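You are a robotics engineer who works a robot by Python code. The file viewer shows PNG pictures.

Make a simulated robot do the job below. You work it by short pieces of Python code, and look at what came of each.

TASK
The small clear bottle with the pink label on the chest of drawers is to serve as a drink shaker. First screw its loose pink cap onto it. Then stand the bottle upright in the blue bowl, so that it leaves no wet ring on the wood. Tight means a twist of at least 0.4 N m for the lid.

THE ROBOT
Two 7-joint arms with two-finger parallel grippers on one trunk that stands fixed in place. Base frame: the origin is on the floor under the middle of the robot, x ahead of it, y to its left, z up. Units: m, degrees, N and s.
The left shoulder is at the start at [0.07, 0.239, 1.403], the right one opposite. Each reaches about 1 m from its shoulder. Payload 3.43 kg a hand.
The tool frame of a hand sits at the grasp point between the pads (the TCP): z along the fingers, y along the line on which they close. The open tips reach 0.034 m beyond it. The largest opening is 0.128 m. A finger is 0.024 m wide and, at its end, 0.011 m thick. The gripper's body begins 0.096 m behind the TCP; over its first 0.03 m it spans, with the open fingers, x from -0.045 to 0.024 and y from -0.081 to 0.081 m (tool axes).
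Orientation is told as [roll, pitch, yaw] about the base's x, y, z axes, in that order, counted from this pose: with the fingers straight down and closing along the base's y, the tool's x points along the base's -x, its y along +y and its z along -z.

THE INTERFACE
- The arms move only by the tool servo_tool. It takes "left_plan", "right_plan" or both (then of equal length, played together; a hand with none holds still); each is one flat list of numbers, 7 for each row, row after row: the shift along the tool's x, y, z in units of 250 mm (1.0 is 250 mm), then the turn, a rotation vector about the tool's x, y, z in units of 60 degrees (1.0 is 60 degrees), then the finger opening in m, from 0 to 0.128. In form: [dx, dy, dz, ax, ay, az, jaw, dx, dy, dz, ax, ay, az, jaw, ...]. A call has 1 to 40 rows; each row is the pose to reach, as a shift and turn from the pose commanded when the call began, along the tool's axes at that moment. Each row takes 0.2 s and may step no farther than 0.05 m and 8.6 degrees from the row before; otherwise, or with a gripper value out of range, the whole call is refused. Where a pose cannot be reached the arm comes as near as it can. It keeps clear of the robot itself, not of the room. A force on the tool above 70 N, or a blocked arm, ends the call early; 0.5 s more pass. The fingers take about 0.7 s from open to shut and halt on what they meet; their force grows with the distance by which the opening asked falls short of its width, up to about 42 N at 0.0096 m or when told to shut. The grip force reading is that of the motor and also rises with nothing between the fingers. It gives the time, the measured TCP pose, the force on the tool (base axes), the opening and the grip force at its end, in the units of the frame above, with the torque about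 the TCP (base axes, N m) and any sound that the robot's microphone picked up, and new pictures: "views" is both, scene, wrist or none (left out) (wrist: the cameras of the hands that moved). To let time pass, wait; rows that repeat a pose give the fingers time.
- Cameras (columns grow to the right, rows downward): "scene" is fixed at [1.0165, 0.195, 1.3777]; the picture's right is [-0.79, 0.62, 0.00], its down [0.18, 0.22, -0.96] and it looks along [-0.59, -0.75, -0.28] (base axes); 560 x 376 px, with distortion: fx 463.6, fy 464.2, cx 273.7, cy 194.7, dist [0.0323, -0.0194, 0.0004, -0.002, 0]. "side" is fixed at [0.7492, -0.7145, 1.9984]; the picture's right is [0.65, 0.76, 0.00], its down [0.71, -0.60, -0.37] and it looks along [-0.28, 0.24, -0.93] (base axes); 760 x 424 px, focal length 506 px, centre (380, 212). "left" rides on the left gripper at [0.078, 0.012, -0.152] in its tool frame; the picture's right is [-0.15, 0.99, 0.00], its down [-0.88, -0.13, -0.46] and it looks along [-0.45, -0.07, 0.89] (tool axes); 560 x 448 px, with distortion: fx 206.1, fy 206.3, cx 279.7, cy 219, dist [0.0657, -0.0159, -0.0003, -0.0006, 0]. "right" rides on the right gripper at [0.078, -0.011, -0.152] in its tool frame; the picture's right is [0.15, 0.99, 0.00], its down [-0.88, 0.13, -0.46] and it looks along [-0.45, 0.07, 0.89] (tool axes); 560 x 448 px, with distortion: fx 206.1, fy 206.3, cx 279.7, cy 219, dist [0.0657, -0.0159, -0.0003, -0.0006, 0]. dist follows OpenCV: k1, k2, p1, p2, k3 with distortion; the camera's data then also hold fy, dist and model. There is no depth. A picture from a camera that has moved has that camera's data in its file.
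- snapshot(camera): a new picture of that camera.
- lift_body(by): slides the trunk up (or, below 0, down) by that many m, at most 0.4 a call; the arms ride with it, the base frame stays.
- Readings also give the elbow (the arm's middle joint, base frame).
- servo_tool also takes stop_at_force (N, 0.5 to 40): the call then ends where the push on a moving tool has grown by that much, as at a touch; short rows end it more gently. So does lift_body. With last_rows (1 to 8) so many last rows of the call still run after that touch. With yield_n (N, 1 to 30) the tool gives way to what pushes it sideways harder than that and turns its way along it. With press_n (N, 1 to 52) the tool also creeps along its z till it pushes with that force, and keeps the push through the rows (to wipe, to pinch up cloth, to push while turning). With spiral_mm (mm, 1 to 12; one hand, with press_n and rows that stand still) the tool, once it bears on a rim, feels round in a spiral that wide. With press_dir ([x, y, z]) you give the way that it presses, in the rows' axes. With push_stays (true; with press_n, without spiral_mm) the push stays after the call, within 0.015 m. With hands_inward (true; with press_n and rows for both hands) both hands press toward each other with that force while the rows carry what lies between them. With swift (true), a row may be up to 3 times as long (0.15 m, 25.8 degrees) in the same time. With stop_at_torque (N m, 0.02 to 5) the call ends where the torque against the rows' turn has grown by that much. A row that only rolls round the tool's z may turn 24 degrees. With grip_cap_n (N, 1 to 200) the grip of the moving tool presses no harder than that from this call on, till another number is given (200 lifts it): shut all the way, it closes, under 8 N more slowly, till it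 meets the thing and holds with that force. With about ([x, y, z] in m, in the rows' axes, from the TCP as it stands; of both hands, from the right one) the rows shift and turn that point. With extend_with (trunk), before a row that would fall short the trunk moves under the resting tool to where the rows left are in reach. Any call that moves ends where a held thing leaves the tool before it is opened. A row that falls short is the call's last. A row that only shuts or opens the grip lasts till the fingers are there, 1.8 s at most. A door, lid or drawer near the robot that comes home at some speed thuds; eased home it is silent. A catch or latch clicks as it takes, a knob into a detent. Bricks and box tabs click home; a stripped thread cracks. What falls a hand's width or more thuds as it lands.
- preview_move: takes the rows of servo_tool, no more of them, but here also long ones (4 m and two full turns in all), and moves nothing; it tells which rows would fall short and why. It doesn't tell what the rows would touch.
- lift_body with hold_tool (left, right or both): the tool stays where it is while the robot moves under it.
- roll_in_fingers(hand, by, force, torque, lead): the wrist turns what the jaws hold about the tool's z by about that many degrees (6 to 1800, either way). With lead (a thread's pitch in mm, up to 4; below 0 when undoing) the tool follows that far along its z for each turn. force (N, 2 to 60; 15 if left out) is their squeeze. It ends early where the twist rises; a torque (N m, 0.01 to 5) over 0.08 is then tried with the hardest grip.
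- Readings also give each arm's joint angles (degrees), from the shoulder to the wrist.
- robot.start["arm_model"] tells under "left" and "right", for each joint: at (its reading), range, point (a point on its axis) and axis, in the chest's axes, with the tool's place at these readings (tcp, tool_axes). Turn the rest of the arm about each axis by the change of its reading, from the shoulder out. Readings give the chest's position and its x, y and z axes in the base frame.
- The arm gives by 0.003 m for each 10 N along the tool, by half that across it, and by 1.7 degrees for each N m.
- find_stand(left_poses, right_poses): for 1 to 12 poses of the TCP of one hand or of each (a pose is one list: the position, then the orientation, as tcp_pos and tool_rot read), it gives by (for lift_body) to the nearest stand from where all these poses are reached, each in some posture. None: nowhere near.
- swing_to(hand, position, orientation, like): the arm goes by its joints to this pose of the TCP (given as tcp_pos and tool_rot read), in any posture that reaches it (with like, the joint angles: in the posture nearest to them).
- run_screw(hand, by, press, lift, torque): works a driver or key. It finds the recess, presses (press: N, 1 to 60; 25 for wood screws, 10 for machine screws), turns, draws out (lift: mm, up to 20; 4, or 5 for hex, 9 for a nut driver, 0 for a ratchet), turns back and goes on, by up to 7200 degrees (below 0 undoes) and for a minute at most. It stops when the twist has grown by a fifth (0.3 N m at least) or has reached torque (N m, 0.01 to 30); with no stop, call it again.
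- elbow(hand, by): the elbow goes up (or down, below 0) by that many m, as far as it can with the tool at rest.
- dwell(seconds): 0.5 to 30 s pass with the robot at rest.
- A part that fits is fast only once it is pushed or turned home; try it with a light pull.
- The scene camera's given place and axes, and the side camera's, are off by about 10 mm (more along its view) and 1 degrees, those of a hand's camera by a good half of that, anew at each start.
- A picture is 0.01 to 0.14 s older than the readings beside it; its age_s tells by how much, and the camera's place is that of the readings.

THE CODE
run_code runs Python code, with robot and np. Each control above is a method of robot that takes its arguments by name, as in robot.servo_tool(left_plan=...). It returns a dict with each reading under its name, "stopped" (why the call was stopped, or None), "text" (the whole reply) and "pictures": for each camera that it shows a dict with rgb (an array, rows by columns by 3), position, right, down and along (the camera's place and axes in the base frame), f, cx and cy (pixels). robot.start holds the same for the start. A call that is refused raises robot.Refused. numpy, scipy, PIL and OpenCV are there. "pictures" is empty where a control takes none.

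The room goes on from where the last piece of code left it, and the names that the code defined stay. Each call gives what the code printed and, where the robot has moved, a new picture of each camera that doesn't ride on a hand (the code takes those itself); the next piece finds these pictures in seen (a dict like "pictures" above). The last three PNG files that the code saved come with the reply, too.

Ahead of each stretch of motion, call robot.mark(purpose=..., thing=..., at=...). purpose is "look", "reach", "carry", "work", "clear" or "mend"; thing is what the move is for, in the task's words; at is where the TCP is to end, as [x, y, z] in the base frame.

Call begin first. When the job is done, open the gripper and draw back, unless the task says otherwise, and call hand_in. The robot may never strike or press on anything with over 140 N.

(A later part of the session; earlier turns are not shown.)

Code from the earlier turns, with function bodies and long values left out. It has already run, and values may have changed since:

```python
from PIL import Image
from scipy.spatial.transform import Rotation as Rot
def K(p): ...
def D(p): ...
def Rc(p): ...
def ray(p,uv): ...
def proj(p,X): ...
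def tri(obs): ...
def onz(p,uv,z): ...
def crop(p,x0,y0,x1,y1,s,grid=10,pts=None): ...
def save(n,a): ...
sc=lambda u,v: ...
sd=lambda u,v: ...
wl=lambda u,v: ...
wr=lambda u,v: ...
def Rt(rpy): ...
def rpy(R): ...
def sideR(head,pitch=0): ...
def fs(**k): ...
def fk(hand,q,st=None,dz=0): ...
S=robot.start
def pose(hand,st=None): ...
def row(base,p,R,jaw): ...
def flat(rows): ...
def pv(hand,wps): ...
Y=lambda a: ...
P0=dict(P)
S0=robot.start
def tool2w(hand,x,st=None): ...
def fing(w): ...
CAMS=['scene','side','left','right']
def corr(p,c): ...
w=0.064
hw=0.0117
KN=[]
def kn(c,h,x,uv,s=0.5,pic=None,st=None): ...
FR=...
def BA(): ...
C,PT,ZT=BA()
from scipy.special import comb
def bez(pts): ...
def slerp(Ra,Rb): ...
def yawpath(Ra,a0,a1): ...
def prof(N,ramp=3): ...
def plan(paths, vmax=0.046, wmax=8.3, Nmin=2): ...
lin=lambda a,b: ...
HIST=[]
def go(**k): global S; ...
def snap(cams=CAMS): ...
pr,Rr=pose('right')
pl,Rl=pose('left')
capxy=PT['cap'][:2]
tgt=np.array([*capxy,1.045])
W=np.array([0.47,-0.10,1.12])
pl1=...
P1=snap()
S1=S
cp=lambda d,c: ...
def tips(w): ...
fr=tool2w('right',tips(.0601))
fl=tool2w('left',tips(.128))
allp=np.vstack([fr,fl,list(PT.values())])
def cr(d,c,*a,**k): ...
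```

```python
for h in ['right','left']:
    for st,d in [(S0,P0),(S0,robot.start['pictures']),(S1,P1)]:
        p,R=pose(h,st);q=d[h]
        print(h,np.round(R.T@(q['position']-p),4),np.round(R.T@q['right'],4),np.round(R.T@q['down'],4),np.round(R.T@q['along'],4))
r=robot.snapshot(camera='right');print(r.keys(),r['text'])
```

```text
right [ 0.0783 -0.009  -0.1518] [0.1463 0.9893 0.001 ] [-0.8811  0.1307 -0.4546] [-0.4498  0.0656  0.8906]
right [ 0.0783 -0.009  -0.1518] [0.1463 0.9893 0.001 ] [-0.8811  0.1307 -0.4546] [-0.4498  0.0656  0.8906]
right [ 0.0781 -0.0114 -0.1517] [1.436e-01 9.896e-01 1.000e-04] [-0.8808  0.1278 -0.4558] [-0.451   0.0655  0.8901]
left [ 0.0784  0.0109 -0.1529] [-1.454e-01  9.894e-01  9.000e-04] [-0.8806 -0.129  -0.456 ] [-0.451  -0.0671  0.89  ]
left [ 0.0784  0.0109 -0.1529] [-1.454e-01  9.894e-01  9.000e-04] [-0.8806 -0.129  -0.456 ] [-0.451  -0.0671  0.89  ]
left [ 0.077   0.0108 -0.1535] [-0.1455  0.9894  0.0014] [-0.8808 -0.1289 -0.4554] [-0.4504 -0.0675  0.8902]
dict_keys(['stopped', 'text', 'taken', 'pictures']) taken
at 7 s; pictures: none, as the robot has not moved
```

```python
def orth(M):
    u,s,vt=np.linalg.svd(M);return u@vt
NOM={'right':(np.array([.078,-.0113,-.1522]),orth(np.array([[.145,.9894,0],[-.881,.129,-.4552],[-.4504,.066,.8904]]).T)),
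     'left':(np.array([.078,.0115,-.1522]),orth(np.array([[-.1455,.9894,0],[-.8807,-.1295,-.4557],[-.4507,-.0665,.8901]]).T))}
def toolcam(h,d):
    R=Rc(d[h])@NOM[h][1].T;return d[h]['position']-R@NOM[h][0],R
def build(mode):
    global KN,FR
    Ds=[];TP=[]
    for st,d in STATES:
        d=dict(d);tp={}
        for h in('left','right'):
            if mode=='cam': tp[h]=toolcam(h,d)
            else:
                p,R=pose(h,st);tp[h]=(p,R);q=dict(d[h]);q['position']=p+R@NOM[h][0];q['right'],q['down'],q['along']=(R@NOM[h][1]).T;d[h]=q
        Ds.append(d);TP.append(tp)
    KN=[(c,Ds[i][c],TP[i][h][0]+TP[i][h][1]@np.array(x),np.array(uv),s) for i,c,h,x,uv,s in KO]
    FR={k:[(c,Ds[i][c],uv) for i,c,uv in v] for k,v in FO.items()}
STATES=[(S0,P0),(S1,P1)]
z=.034;v=.03
KO=[(0,'scene','left',[-hw,-w,z],(358.2,162.2),.7),(0,'scene','left',[hw,-w,z],(370.6,160.0),.7),(0,'scene','left',[-hw,w,z],(459.3,185.8),.7),
(0,'scene','right',[-hw,-w,z],(292.2,76.7),.5),(0,'scene','right',[-hw,w,z],(326.5,78.3),.5),
(0,'side','right',[-hw,-w,z],(149.8,127.3),.5),(0,'side','right',[-hw,w,z],(221.3,81.3),.5),(0,'side','right',[hw,w,z],(212.8,71.5),1),(0,'side','left',[-hw,-w,z],(582.8,110.6),1),
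(0,'right','right',[-hw,-w,z],(212.7,207.0),.4),(0,'right','right',[hw,-w,z],(212.7,183.7),.4),(0,'right','right',[-hw,w,z],(340.7,223.3),.4),(0,'right','right',[hw,w,z],(347.0,202.0),.4),
(0,'left','left',[-hw,-w,z],(217.0,220.8),.4),(0,'left','left',[hw,-w,z],(210.2,198.7),.4),(0,'left','left',[-hw,w,z],(350.3,202.3),.4),(0,'left','left',[hw,w,z],(350.5,178.4),.4),
(1,'right','right',[-hw,-v,z],(247.3,211.5),.6),(1,'right','right',[hw,-v,z],(248.8,188.8),.4),(1,'right','right',[-hw,v,z],(307.9,218.9),.4),(1,'right','right',[hw,v,z],(312.3,197.5),.4),
(1,'left','right',[-hw,-v,z],(239.3,181.2),.5),(1,'left','right',[-hw,v,z],(265.4,176.7),.5),
(1,'scene','right',[-hw,v,z],(221,336.3),.7),(1,'scene','left',[-hw,w,z],(413.7,253.6),.7),(1,'scene','left',[hw,-w,z],(435.8,277.0),.7),
(1,'side','right',[-hw,-v,z],(565.1,248.8),.5),(1,'side','right',[hw,-v,z],(566.6,259.9),.5),(1,'side','left',[-hw,-w,z],(549.6,108.8),.5),(1,'side','left',[-hw,w,z],(487.6,106.7),.5)]
FO={k:[(0,c,uv) for c,p,uv in vv] for k,vv in FR.items()}
FO['c2']+=[(1,'left',(111.3,260.4)),(1,'right',(58.3,253.0))]
FO['c3']+=[(1,'left',(422.3,130.9))]
FO['ring']+=[(1,'left',(376.0,76.3))]
FO['cap']+=[(1,'left',(256.7,194.9)),(1,'right',(278.2,186.6))]
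FO['e1']=[(1,'right',(401.8,144.6)),(0,'scene',(180.9,325.6)),(1,'left',(300.1,173.4)),(0,'left',(166.5,218.7))]
FO['e2']=[(1,'right',(416.4,152.3)),(0,'scene',(186.9,319.9)),(1,'left',(306.7,172.9)),(0,'left',(160.6,213.8))]
for m in['tcp','cam']:
    print('=====',m);build(m);C,PT,ZT=BA()
print(toolcam('right',P1)[0],rpy(toolcam('right',P1)[1]))
```

```text
===== tcp
scene [0.1 0.4];scene [1.  0.4];scene [-0.8 -0.2];scene [-0.1 -0.4];scene [ 0.4 -0.2];side [ 0.1 -0.3];side [-0.5  0.1];side [-0.2  0.4];side [0.6 0.1];right [0.1 0.1];right [-0.2  0.2];right [-0.3 -0.3];right [ 0.  -0.3];left [ 0.4 -0.2];left [-0.1 -0.3];left [-0.2  0.4];left [-0.1 -0.1];right [ 0.6 -0. ];right [0.8 0.2];right [-0.5 -0. ];right [-0.  -0.3];left [ 0.6 -0.1];left [-0.   0.2];scene [-0.5 -0.3];scene [ 0.7 -0.7];scene [-0.3 -0.9];side [-0.3 -0. ];side [-0.3 -0.1];side [-0.  -0.1];side [0.6 0. ];
 c1 [ 0.2547 -0.5222  0.9462] scene [-0.1  0.1];side [-0.6 -0.4];right [0.2 0.7];
 c2 [0.831  0.0547 0.9464] left [-0.2 -0. ];side [-0.3  0.2];left [0.2 0.5];right [-0.3  0.1];
 c3 [ 0.598  -0.8639  0.9463] right [-0.   0.2];side [0.2 0.1];left [0.4 0.1];
 cap [ 0.7558 -0.2613  0.96  ] left [-0.4  0. ];side [ 0.4 -0.4];left [0.1 0.3];right [ 0.  -0.2];
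 bowl [ 0.4146 -0.5803  0.9978] scene [0.5 0. ];side [-0.   0.2];right [-0.2  0.3];
 ring [ 0.681  -0.6599  1.1371] scene [0.2 0.1];side [0.3 0.3];left [ 0.3 -0.1];
 estop [-0.0728  0.1885  0.2938] side [-0.1  0.5];right [0.5 0. ];
 led [-0.0801 -0.2037  0.2739] side [ 0.1 -0.1];right [-0.2 -0. ];
 n1 [-0.2175 -0.6717  0.3696] side [ 0.5 -0.1];right [ 0.  -0.4];scene [-0.6  0. ];
 n2 [ 0.316  -1.2053  0.3767] side [-0.  0.];right [0. 0.];
 e1 [ 0.7281 -0.3937  0.9696] right [0.2 0.2];scene [0.  0.6];left [-0.2 -0.3];left [-0.1  0.1];
 e2 [ 0.7127 -0.4036  0.9699] right [-0.   0.2];scene [-0.2  0.4];left [-0.1 -0.1];left [-0.6  0.1];
table 0.9462833282033766
scene [  6.6   4.8 -14.4] [ 0.57 -0.09 -1.12]
side [ -1.3   0.7 -15.2] [-0.39 -0.19 -0.55]
left [-1.   1.7  8.6] [-0.23  0.06  0.13]
right [0.3 0.6 0.8] [ 0.29 -0.12  0.41]
===== cam
scene [-0.2  0.1];scene [0.5 0.1];scene [-1.6 -0.3];scene [-0.3 -0.6];scene [ 0.4 -0.2];side [ 0.3 -0.2];side [-0.4  0.1];side [-0.1  0.4];side [-0.  -0.1];right [0.1 0.1];right [-0.2  0.3];right [-0.3 -0.4];right [ 0.  -0.4];left [ 0.3 -0. ];left [-0.2 -0.2];left [-0.2  0.3];left [-0.  -0.1];right [0.6 0. ];right [0.8 0.2];right [-0.5 -0. ];right [-0.  -0.3];left [ 0.6 -0.3];left [-0. -0.];scene [-0.3 -0.3];scene [ 0.9 -0.2];scene [ 0.4 -0.1];side [-0.3  0.2];side [-0.2  0.1];side [-0.1 -0.5];side [ 0.5 -0.2];
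 c1 [ 0.2536 -0.5201  0.9452] scene [-0.2  0.1];side [-0.6 -0.4];right [0.2 0.8];
 c2 [0.8317 0.0553 0.9454] left [-0.2 -0. ];side [-0.2  0.3];left [0.3 0.5];right [-0.3  0.2];
 c3 [ 0.5964 -0.8626  0.9455] right [-0.3  0.1];side [0.2 0. ];left [0.2 0.4];
 cap [ 0.7559 -0.261   0.9593] left [-0.2  0. ];side [ 0.3 -0.2];left [0.2 0.2];right [ 0.  -0.1];
 bowl [ 0.4136 -0.5786  0.997 ] scene [0.5 0.1];side [-0.   0.2];right [-0.3  0.3];
 ring [ 0.6802 -0.6591  1.1368] scene [ 0.4 -0. ];side [0.2 0.4];left [ 0.1 -0. ];
 estop [-0.0774  0.1967  0.2833] side [-0.1  0.4];right [0.4 0. ];
 led [-0.0844 -0.1989  0.2654] side [ 0.1 -0.1];right [-0.1 -0. ];
 n1 [-0.222  -0.6691  0.3643] side [ 0.3 -0.1];right [ 0.3 -0.5];scene [-0.9  0.1];
 n2 [ 0.3138 -1.203   0.3777] side [-0.  0.];right [0. 0.];
 e1 [ 0.7279 -0.3937  0.9689] right [0.2 0.1];scene [0.1 0.5];left [-0.2 -0.4];left [0.  0.1];
 e2 [ 0.7124 -0.4036  0.9691] right [-0.1  0.2];scene [-0.1  0.3];left [-0.1 -0.2];left [-0.5  0.1];
table 0.9453693539460092
scene [  4.1   3.  -16.5] [ 0.43  0.14 -1.14]
side [ -1.    0.2 -13.8] [-0.36 -0.17 -0.42]
left [-1.7  1.8  8.9] [-0.17  0.23  0.22]
right [0.3 0.8 0.7] [ 0.37 -0.11  0.47]
[ 0.75407182 -0.26134013  1.04472866] [ 2.01821368e-01 -1.37709822e-01  1.40123214e+02]
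at 7 s; pictures: none, as the robot has not moved
```

```python
build('tcp')
import io,contextlib
with contextlib.redirect_stdout(io.StringIO()): C,PT,ZT=BA()
pr,Rr=pose('right')
tgt=np.array([0.7558,-0.2613,0.9828])
go(**plan({'right':(bez([pr,tgt]),yawpath(Rr,140,140),lin(.06,.048))},vmax=0.02))
P2=snap();S2=S
def circ(c,r,n=24,R=np.eye(3)):
    a=np.linspace(0,2*np.pi,n,endpoint=False);return np.array(c)+r*np.c_[np.cos(a),np.sin(a),0*a]@R.T
allp=np.vstack([tool2w('right',tips(S['right_gripper_width'])),circ(PT['cap'],.01625)])
print(toolcam('right',P2)[0])
save('a.png',np.hstack([cr(P2,'right',240,170,320,245,12),cr(P2,'left',220,150,290,225,12)]))
```

```text
time: 8.7
left_tcp_pos: [0.4679, -0.1005, 1.1217]
left_tool_rot: [-0.2, 79.8, 137.8]
left_force: [0.6, 0.0, 0.2]
left_wrist_torque: [0.01, 0.02, -0.01]
left_gripper_width: 0.1282
left_finger_force: 0.0
left_joint angles: [-7.7, -4.9, -33.4, 133.0, 9.7, -51.0, 163.8]
left_elbow: [0.0404, 0.1853, 0.9805]
right_tcp_pos: [0.7556, -0.2609, 0.9833]
right_tool_rot: [-0.1, 0.0, 139.6]
right_force: [0.8, 0.3, 0.1]
right_wrist_torque: [0.04, -0.01, 0.01]
right_gripper_width: 0.0476
right_finger_force: 0.1
right_joint angles: [92.9, -15.9, 136.6, 56.9, 58.3, 54.8, 10.8]
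right_elbow: [0.4881, -0.1433, 1.4003]
right joints allow a turn about the tool's z of: [160.0, -180.0]
trunk travel left (down, up): [-0.883, 0.057]
chest position: [0.005, -0.0002, 1.4028]
chest axes: [[1.0, 0.0, -0.0035], [0.0, 1.0, 0.0003], [0.0035, -0.0003, 1.0]]
[ 0.75511876 -0.25914198  0.98202799]
at 9 s; pictures: scene, side, a.png
```

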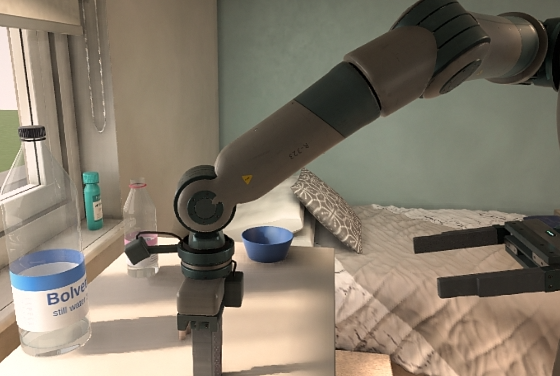

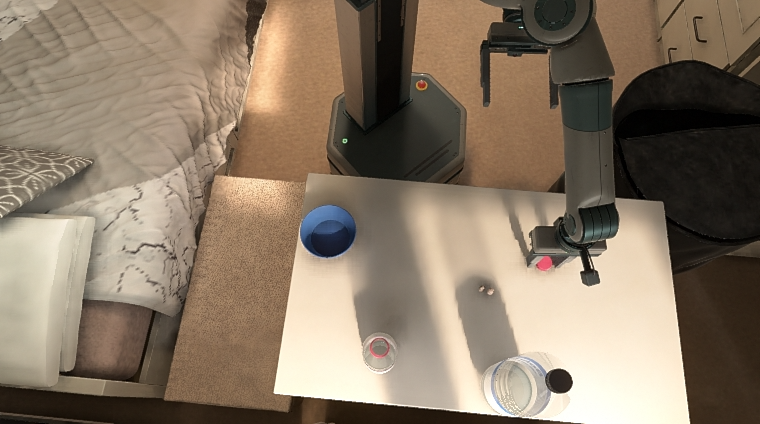

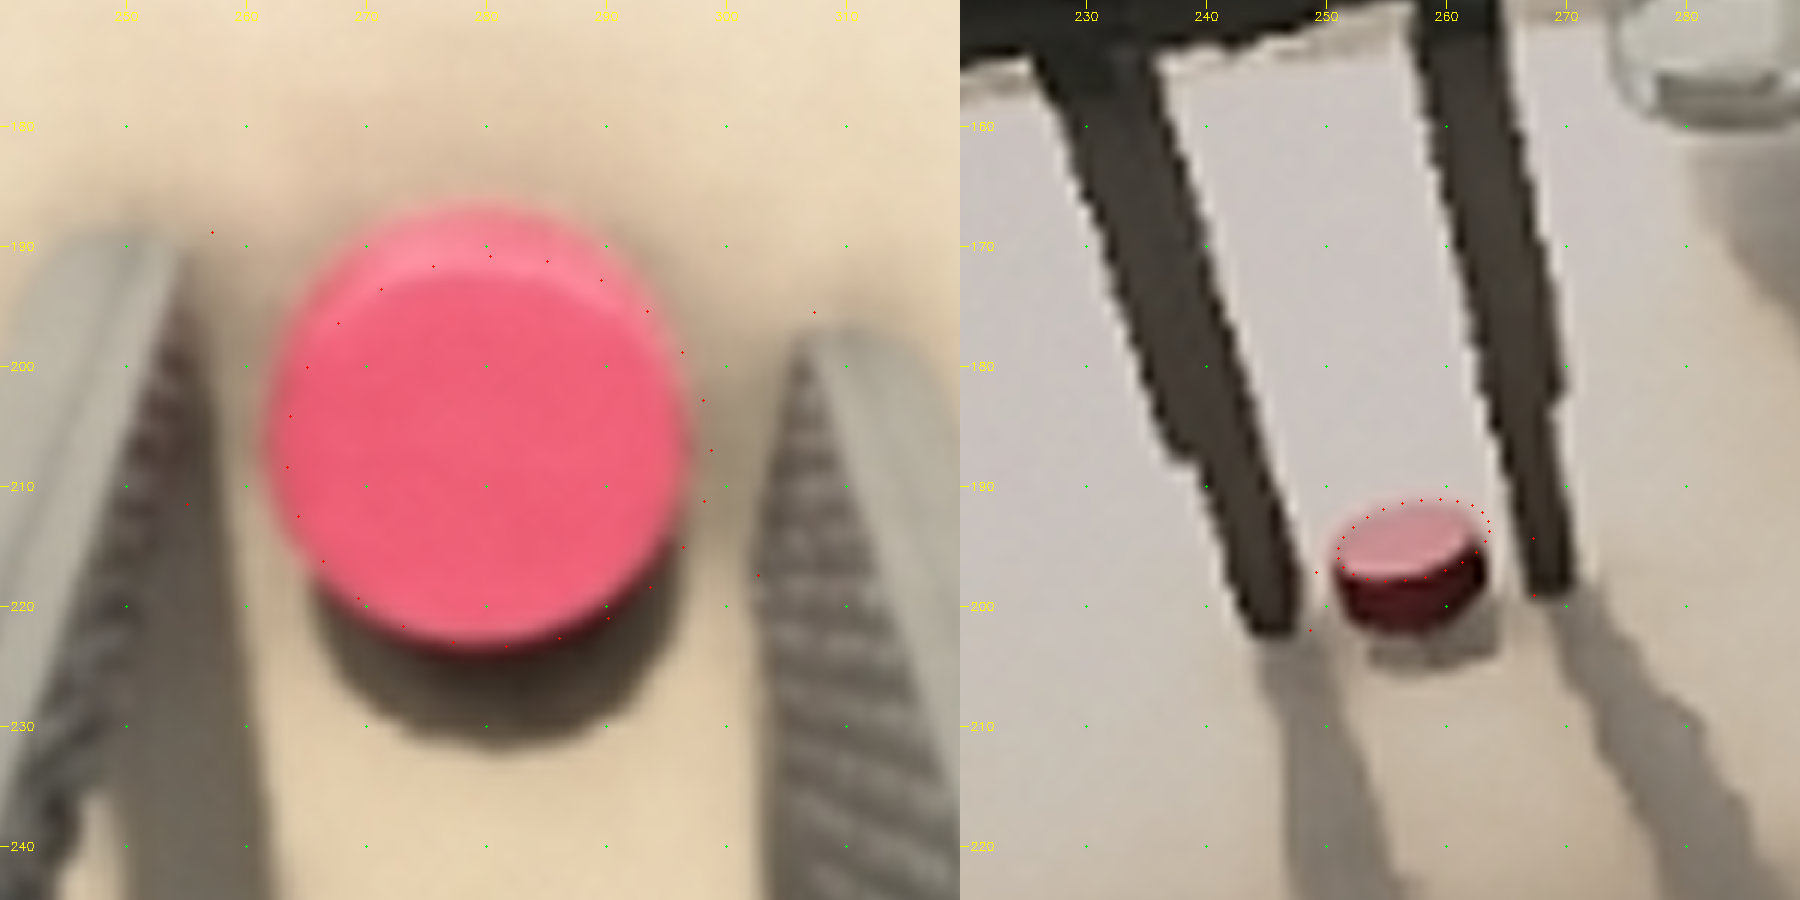

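```python
def camtool(h,pic):
    q=dict(pic);q['position']=NOM[h][0];q['right'],q['down'],q['along']=NOM[h][1].T;return corr(q,C[h])
def camw(h,pic,st=None):
    p,R=pose(h,st);q=dict(pic);q['position']=p+R@NOM[h][0];q['right'],q['down'],q['along']=(R@NOM[h][1]).T;return corr(q,C[h])
ct=camtool('right',P2['right'])
off=onz(ct,(279.2,207.3),0.0233);print('cap in tool',off)
if abs(off[0])<0.001 and abs(off[1])<0.002:
    go(right_plan=[0,0,0,0,0,0,0.0],grip_cap_n=30)
    P3=snap();S3=S
    ct=camtool('right',P3['right'])
    pts=np.vstack([tips(S['right_gripper_width']),circ([0,0,.0233],.01625)])
    save('a.png',np.hstack([crop(P3['right'],240,170,320,245,12,pts=proj(ct,pts)),crop(P3['left'],220,150,290,225,12)]))
```

```text
cap in tool [ 0.00163603 -0.0005486   0.0233    ]
at 9 s; pictures: none, as the robot has not moved
```

```python
from scipy.ndimage import map_coordinates
def lum(p): 
    a=p['rgb'].astype(float);return a@np.array([.299,.587,.114])
L=lum(P2['right'])
print([(v_,int(L[v_,279:282].mean())) for v_ in range(182,197)])
print([(v_,int(L[v_,277:280].mean())) for v_ in range(219,228)])
print([(u_,int(L[205:208,u_].mean())) for u_ in list(range(258,265))+list(range(294,301))])
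for nm,uv,zz in [('top near',(280.5,192.1),.0233),('top far',(277.7,223.3),.0233),('bot near',(281,186.3),.037),('l',(261.4,205.5),.0233),('r',(296.9,209.5),.0233)]:
    print(nm,np.round(onz(ct,uv,zz)*1000,1))
pts=np.vstack([tips(S['right_gripper_width']),circ([0,0,.0233],.01625),circ([0,0,.037],.01625)[[0,1,2,3,21,22,23]]])
save('a.png',crop(P2['right'],240,170,320,245,14,pts=proj(ct,pts)))
```

```text
[(182, 196), (183, 193), (184, 189), (185, 189), (186, 187), (187, 175), (188, 167), (189, 167), (190, 168), (191, 172), (192, 165), (193, 150), (194, 146), (195, 145), (196, 143)]
[(219, 143), (220, 143), (221, 143), (222, 137), (223, 93), (224, 48), (225, 42), (226, 47), (227, 56)]
[(258, 115), (259, 136), (260, 139), (261, 139), (262, 131), (263, 132), (264, 134), (294, 141), (295, 140), (296, 133), (297, 132), (298, 138), (299, 140), (300, 142)]
top near [16.4 -1.4 23.3]
top far [-15.1   0.3  23.3]
bot near [17.4 -1.  37. ]
l [  1.2 -17.   23.3]
r [ 1.7 16.1 23.3]
at 9 s; pictures: a.png
```

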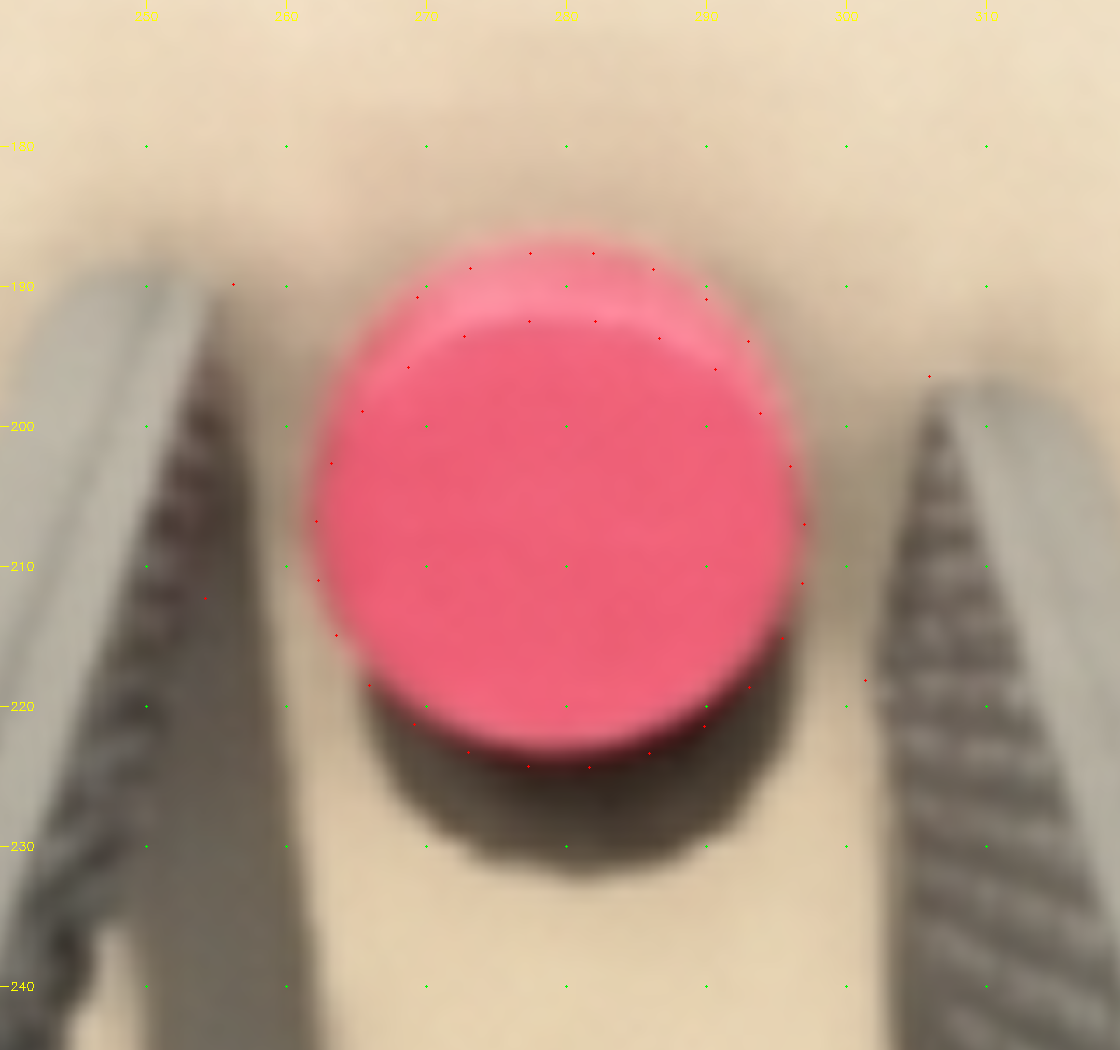

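```python
d=[0.0008/.25,-0.0003/.25,0,0,0,0]
go(right_plan=d+[0.040]+d+[0.0],grip_cap_n=35)
P3=snap();S3=S
pts=np.vstack([tips(S['right_gripper_width']),circ([0,0,.0233],.016),circ([0,0,.037],.016)[[0,1,2,3,21,22,23]]])
save('a.png',np.hstack([crop(P3['right'],240,170,320,245,12,pts=proj(ct,pts)),crop(P3['left'],220,150,290,225,12)]))
```

```text
time: 10.1
left_tcp_pos: [0.4679, -0.1005, 1.1216]
left_tool_rot: [-0.2, 79.8, 137.8]
left_force: [0.1, -0.1, 0.5]
left_wrist_torque: [0.02, 0.0, 0.03]
left_gripper_width: 0.1282
left_finger_force: 0.0
left_joint angles: [-7.6, -4.9, -33.4, 133.0, 9.7, -51.0, 163.8]
left_elbow: [0.0404, 0.1853, 0.9805]
right_tcp_pos: [0.7557, -0.2606, 0.9831]
right_tool_rot: [0.0, -0.1, 139.6]
right_force: [-0.3, -0.7, 0.6]
right_wrist_torque: [0.02, 0.01, 0.01]
right_gripper_width: 0.0315
right_finger_force: 31.1
right_joint angles: [92.7, -15.8, 136.5, 56.3, 58.2, 55.1, 11.1]
right_elbow: [0.4901, -0.1468, 1.4]
right joints allow a turn about the tool's z of: [160.0, -180.0]
trunk travel left (down, up): [-0.883, 0.057]
chest position: [0.0048, -0.0002, 1.4028]
chest axes: [[1.0, -0.0001, -0.0034], [0.0001, 1.0, 0.0003], [0.0034, -0.0003, 1.0]]
at 10 s; pictures: scene, side, a.png
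```

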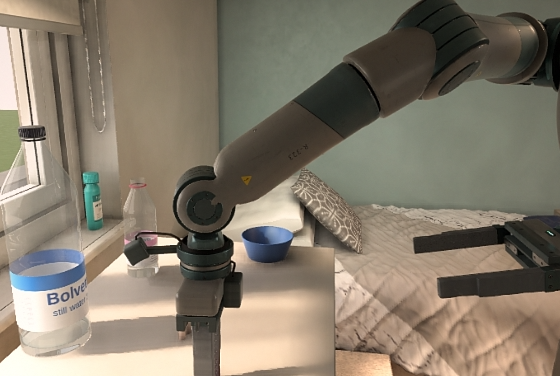

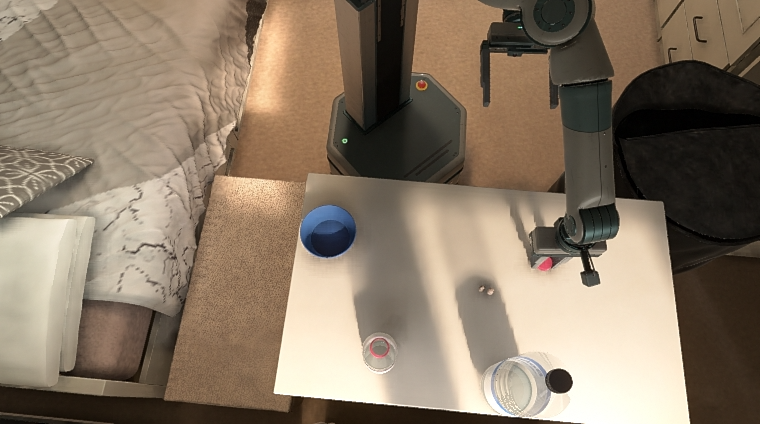

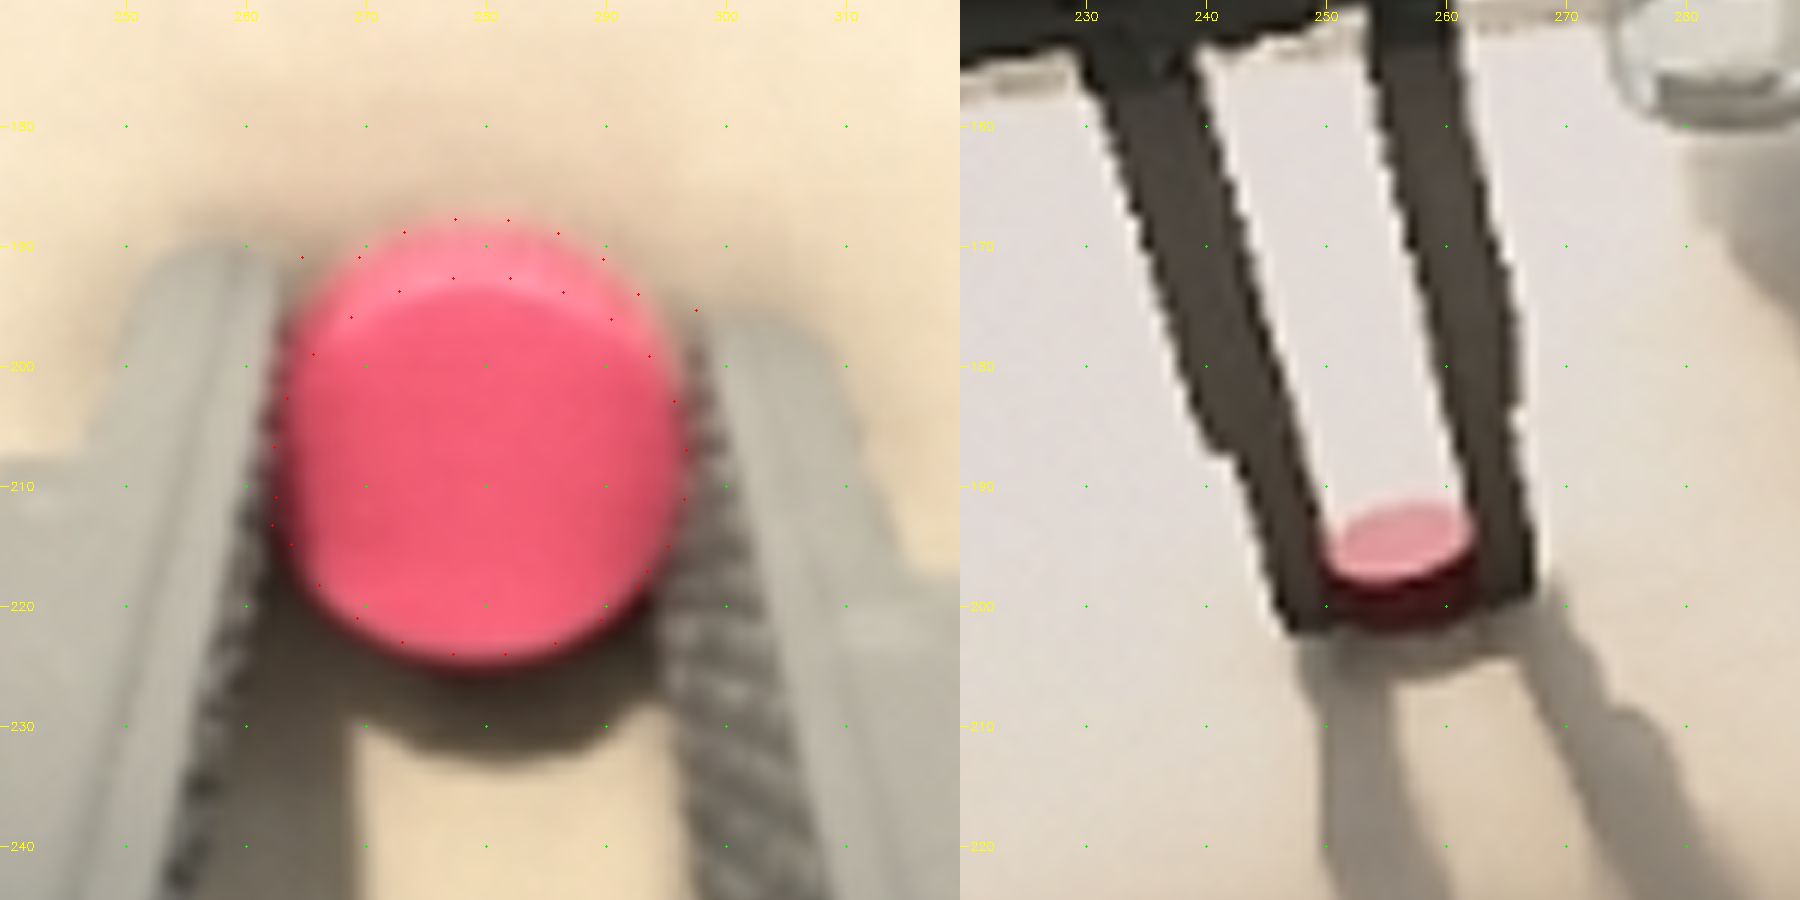

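```python
pr,Rr=pose('right')
B=np.array([0.6807,-0.6598])
tgt=np.array([*B,1.212])
pl=plan({'right':(bez([pr,pr+[-0.005,-0.01,0.16],[0.66,-0.50,1.27],tgt+[-0.008,0.02,0.035],tgt]),yawpath(Rr,140,280),lin(0,0))})
t=robot.preview_move(**pl)['text'];print(len(pl['right_plan'])/7,t)
if t.startswith('every'):
    robot.mark(purpose='carry',thing='pink cap',at=[*map(float,B),1.18])
    go(**pl)
    P4=snap();S4=S
    cw=camw('right',P4['right']);cs=cp(P4,'scene')
    allp=np.vstack([circ(PT['ring'],.0165),tool2w('right',circ([0,0,.037],.016))])
    save('a.png',np.hstack([crop(P4['right'],235,135,325,235,10,pts=proj(cw,allp)),crop(P4['scene'],105,135,170,201,15,pts=proj(cs,allp))[np.r_[0:990,980:990]]]))
    save('b.png',np.array(Image.fromarray(np.hstack([P4['left']['rgb'],P4['right']['rgb']])).resize((2000,800),Image.LANCZOS)))
```

```text
20.0 every row is in reach
time: 15.4
left_tcp_pos: [0.4682, -0.1014, 1.1214]
left_tool_rot: [-0.2, 79.8, 137.7]
left_force: [-0.4, -0.7, -0.4]
left_wrist_torque: [0.01, 0.01, -0.03]
left_gripper_width: 0.1282
left_finger_force: 0.0
left_joint angles: [-7.5, -4.9, -33.3, 133.1, 9.9, -51.2, 163.9]
left_elbow: [0.0408, 0.1849, 0.9776]
right_tcp_pos: [0.6816, -0.66, 1.2124]
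right_tool_rot: [0.3, -0.3, -79.9]
right_force: [-0.4, 0.8, 0.2]
right_wrist_torque: [0.06, 0.02, -0.01]
right_gripper_width: 0.0312
right_finger_force: 30.2
right_joint angles: [108.9, 20.6, 129.3, 42.6, 43.1, 75.3, -150.7]
right_elbow: [0.4479, -0.4169, 1.5077]
right joints allow a turn about the tool's z of: [330.0, -20.0]
trunk travel left (down, up): [-0.883, 0.057]
chest position: [0.0051, -0.0034, 1.4025]
chest axes: [[1.0, 0.0, -0.0032], [0.0, 1.0, 0.0018], [0.0032, -0.0018, 1.0]]
at 15 s; pictures: scene, side, a.png, b.png
```

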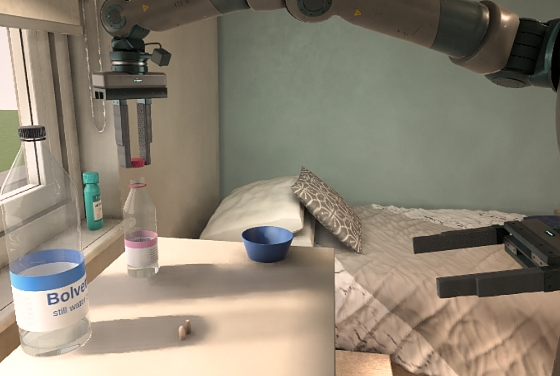

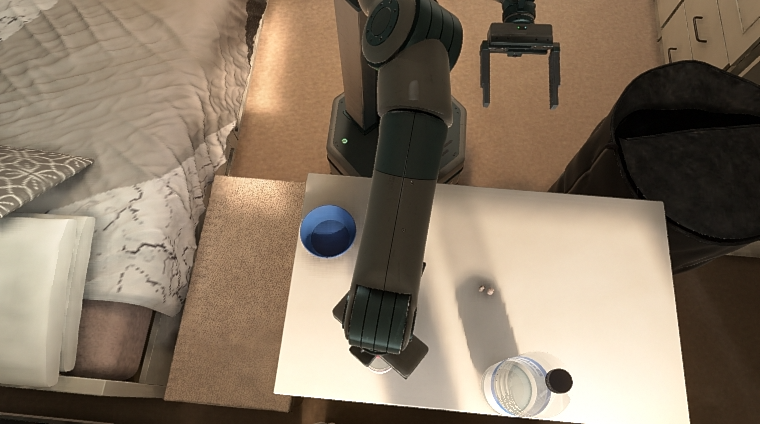

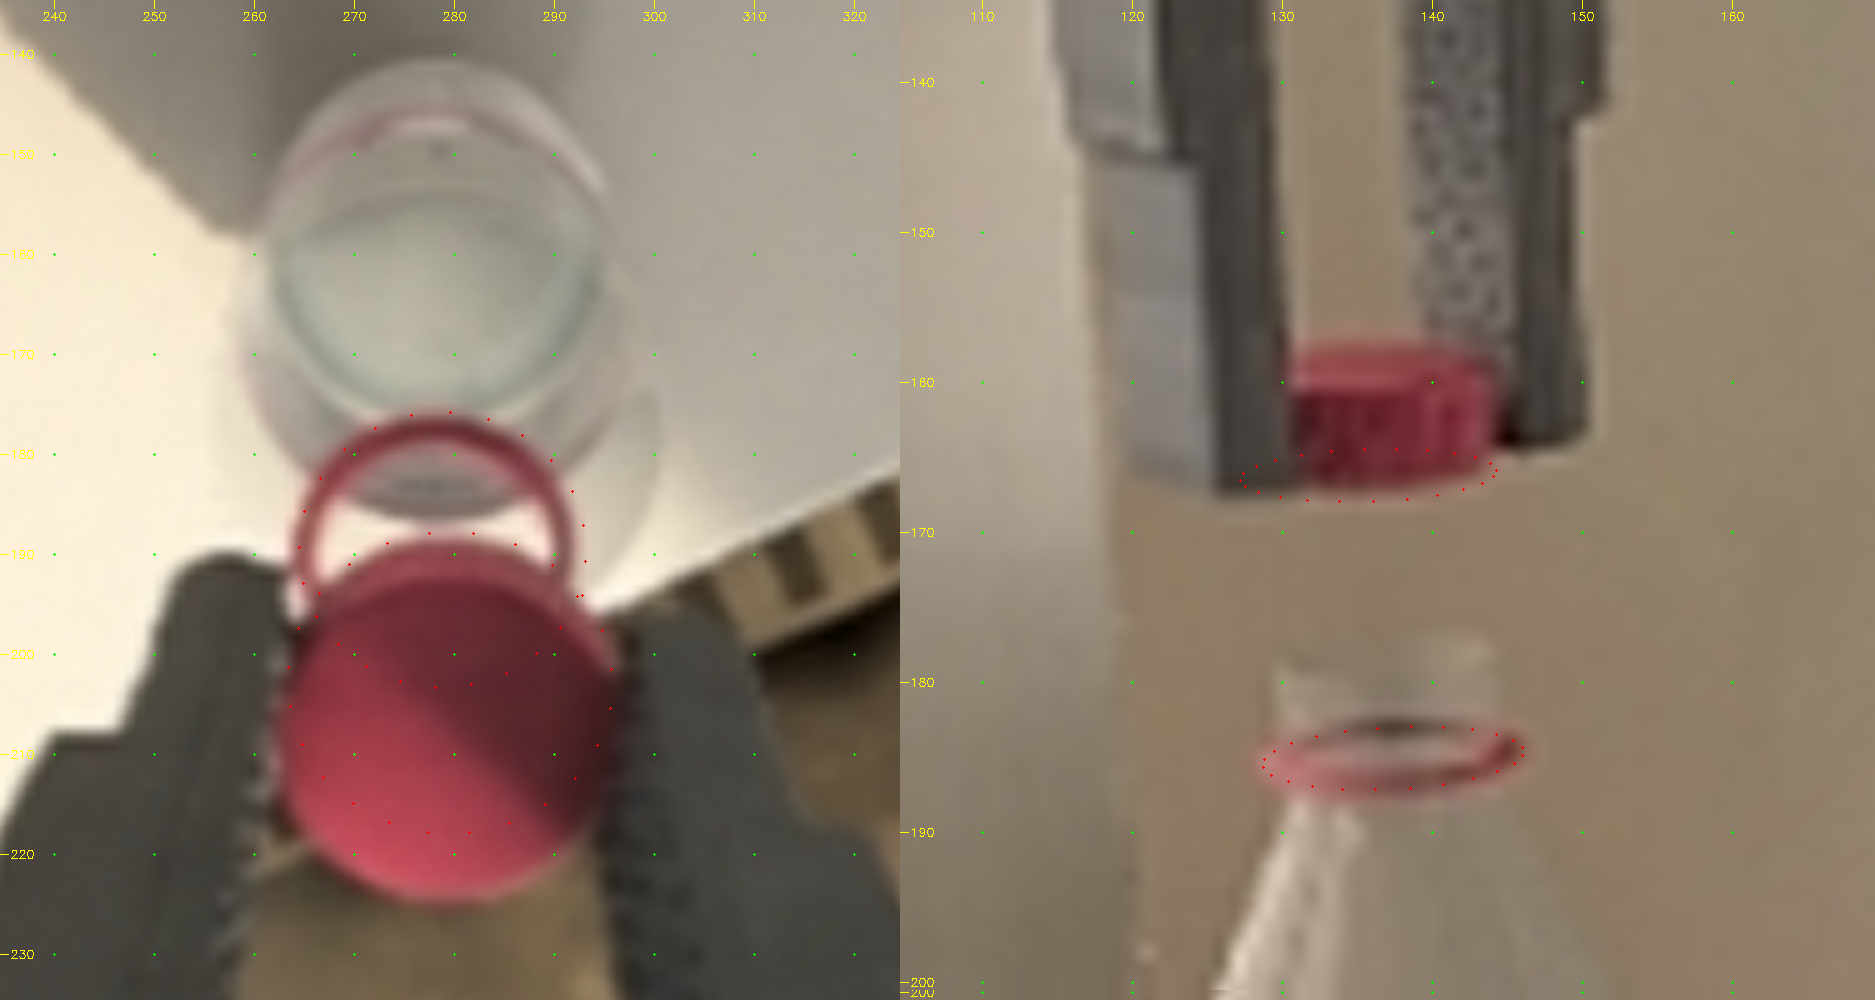

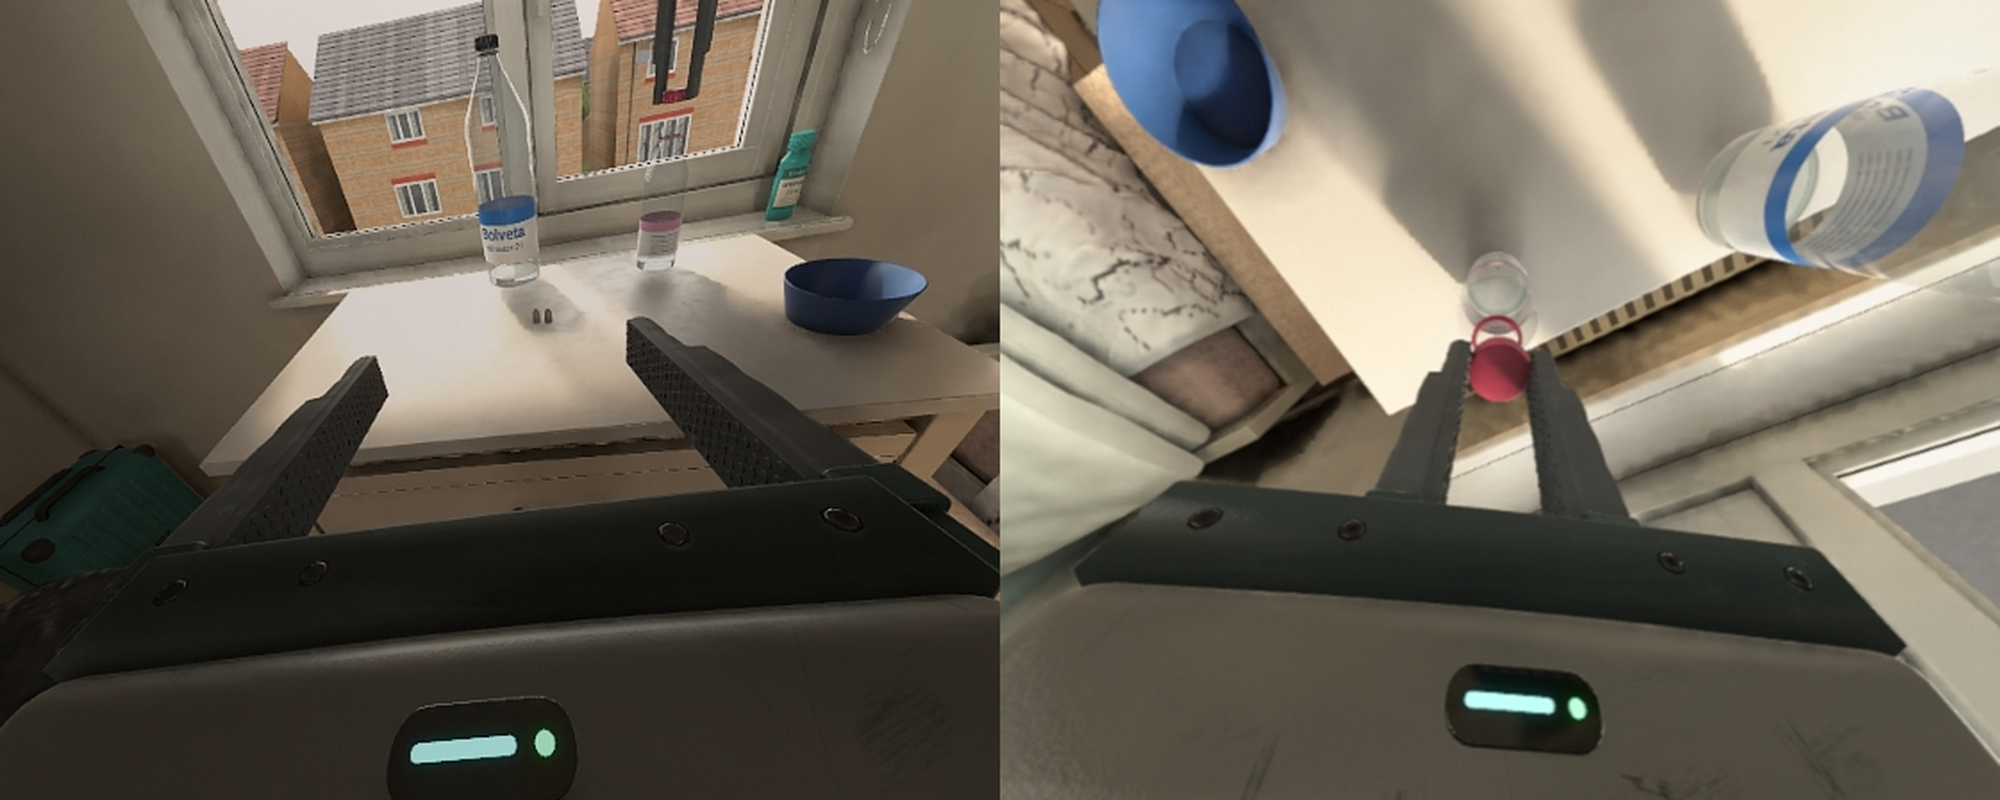

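```python
pr,Rr=pose('right')
B=np.array([0.6802,-0.6607])
zs=list(np.linspace(pr[2],1.188,6)[1:])+list(np.arange(1.1865,1.171,-0.0015))
rows=[]
fR=yawpath(Rr,280,280)
for i,zz in enumerate(zs):
    s=min(1,(i+1)/3)
    rows.append(row((pr,Rr),[*(pr[:2]+(B-pr[:2])*s),zz],fR(s),0))
go(right_plan=flat(rows),stop_at_force=3)
P5=snap();S5=S
def look(d,n='a.png'):
    save(n,np.hstack([crop(d['right'],235,135,325,235,9,grid=0),crop(d['scene'],105,160,170,285,8,grid=0)[50:950],crop(d['left'],345,55,410,155,9,grid=0)]))
look(P5)
save('b.png',crop(P5['scene'],110,160,165,200,20))
```

```text
time: 18.4
left_tcp_pos: [0.468, -0.101, 1.1205]
left_tool_rot: [-0.2, 79.8, 137.7]
left_force: [-0.3, 0.0, 0.2]
left_wrist_torque: [0.0, 0.0, -0.04]
left_gripper_width: 0.1282
left_finger_force: 0.1
left_joint angles: [-7.5, -4.9, -33.3, 133.0, 9.9, -51.2, 163.9]
left_elbow: [0.0408, 0.1849, 0.9776]
right_tcp_pos: [0.6801, -0.6603, 1.1793]
right_tool_rot: [-0.1, 0.2, -79.8]
right_force: [-0.8, 0.8, 0.7]
right_wrist_torque: [0.04, 0.0, 0.02]
right_gripper_width: 0.0312
right_finger_force: 30.4
right_joint angles: [106.0, 21.2, 130.4, 42.2, 44.1, 73.9, -150.9]
right_elbow: [0.4504, -0.4176, 1.4936]
right joints allow a turn about the tool's z of: [330.0, -20.0]
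trunk travel left (down, up): [-0.883, 0.057]
chest position: [0.0052, -0.0034, 1.4025]
chest axes: [[1.0, 0.0, -0.0033], [0.0, 1.0, 0.0019], [0.0033, -0.0019, 1.0]]
stopped in row 12 (right hand): the force on the tool changed by as much as was asked; the commanded pose now lies on the row's line, as far along as the tool got
at 18 s; pictures: scene, side, a.png, b.png
```

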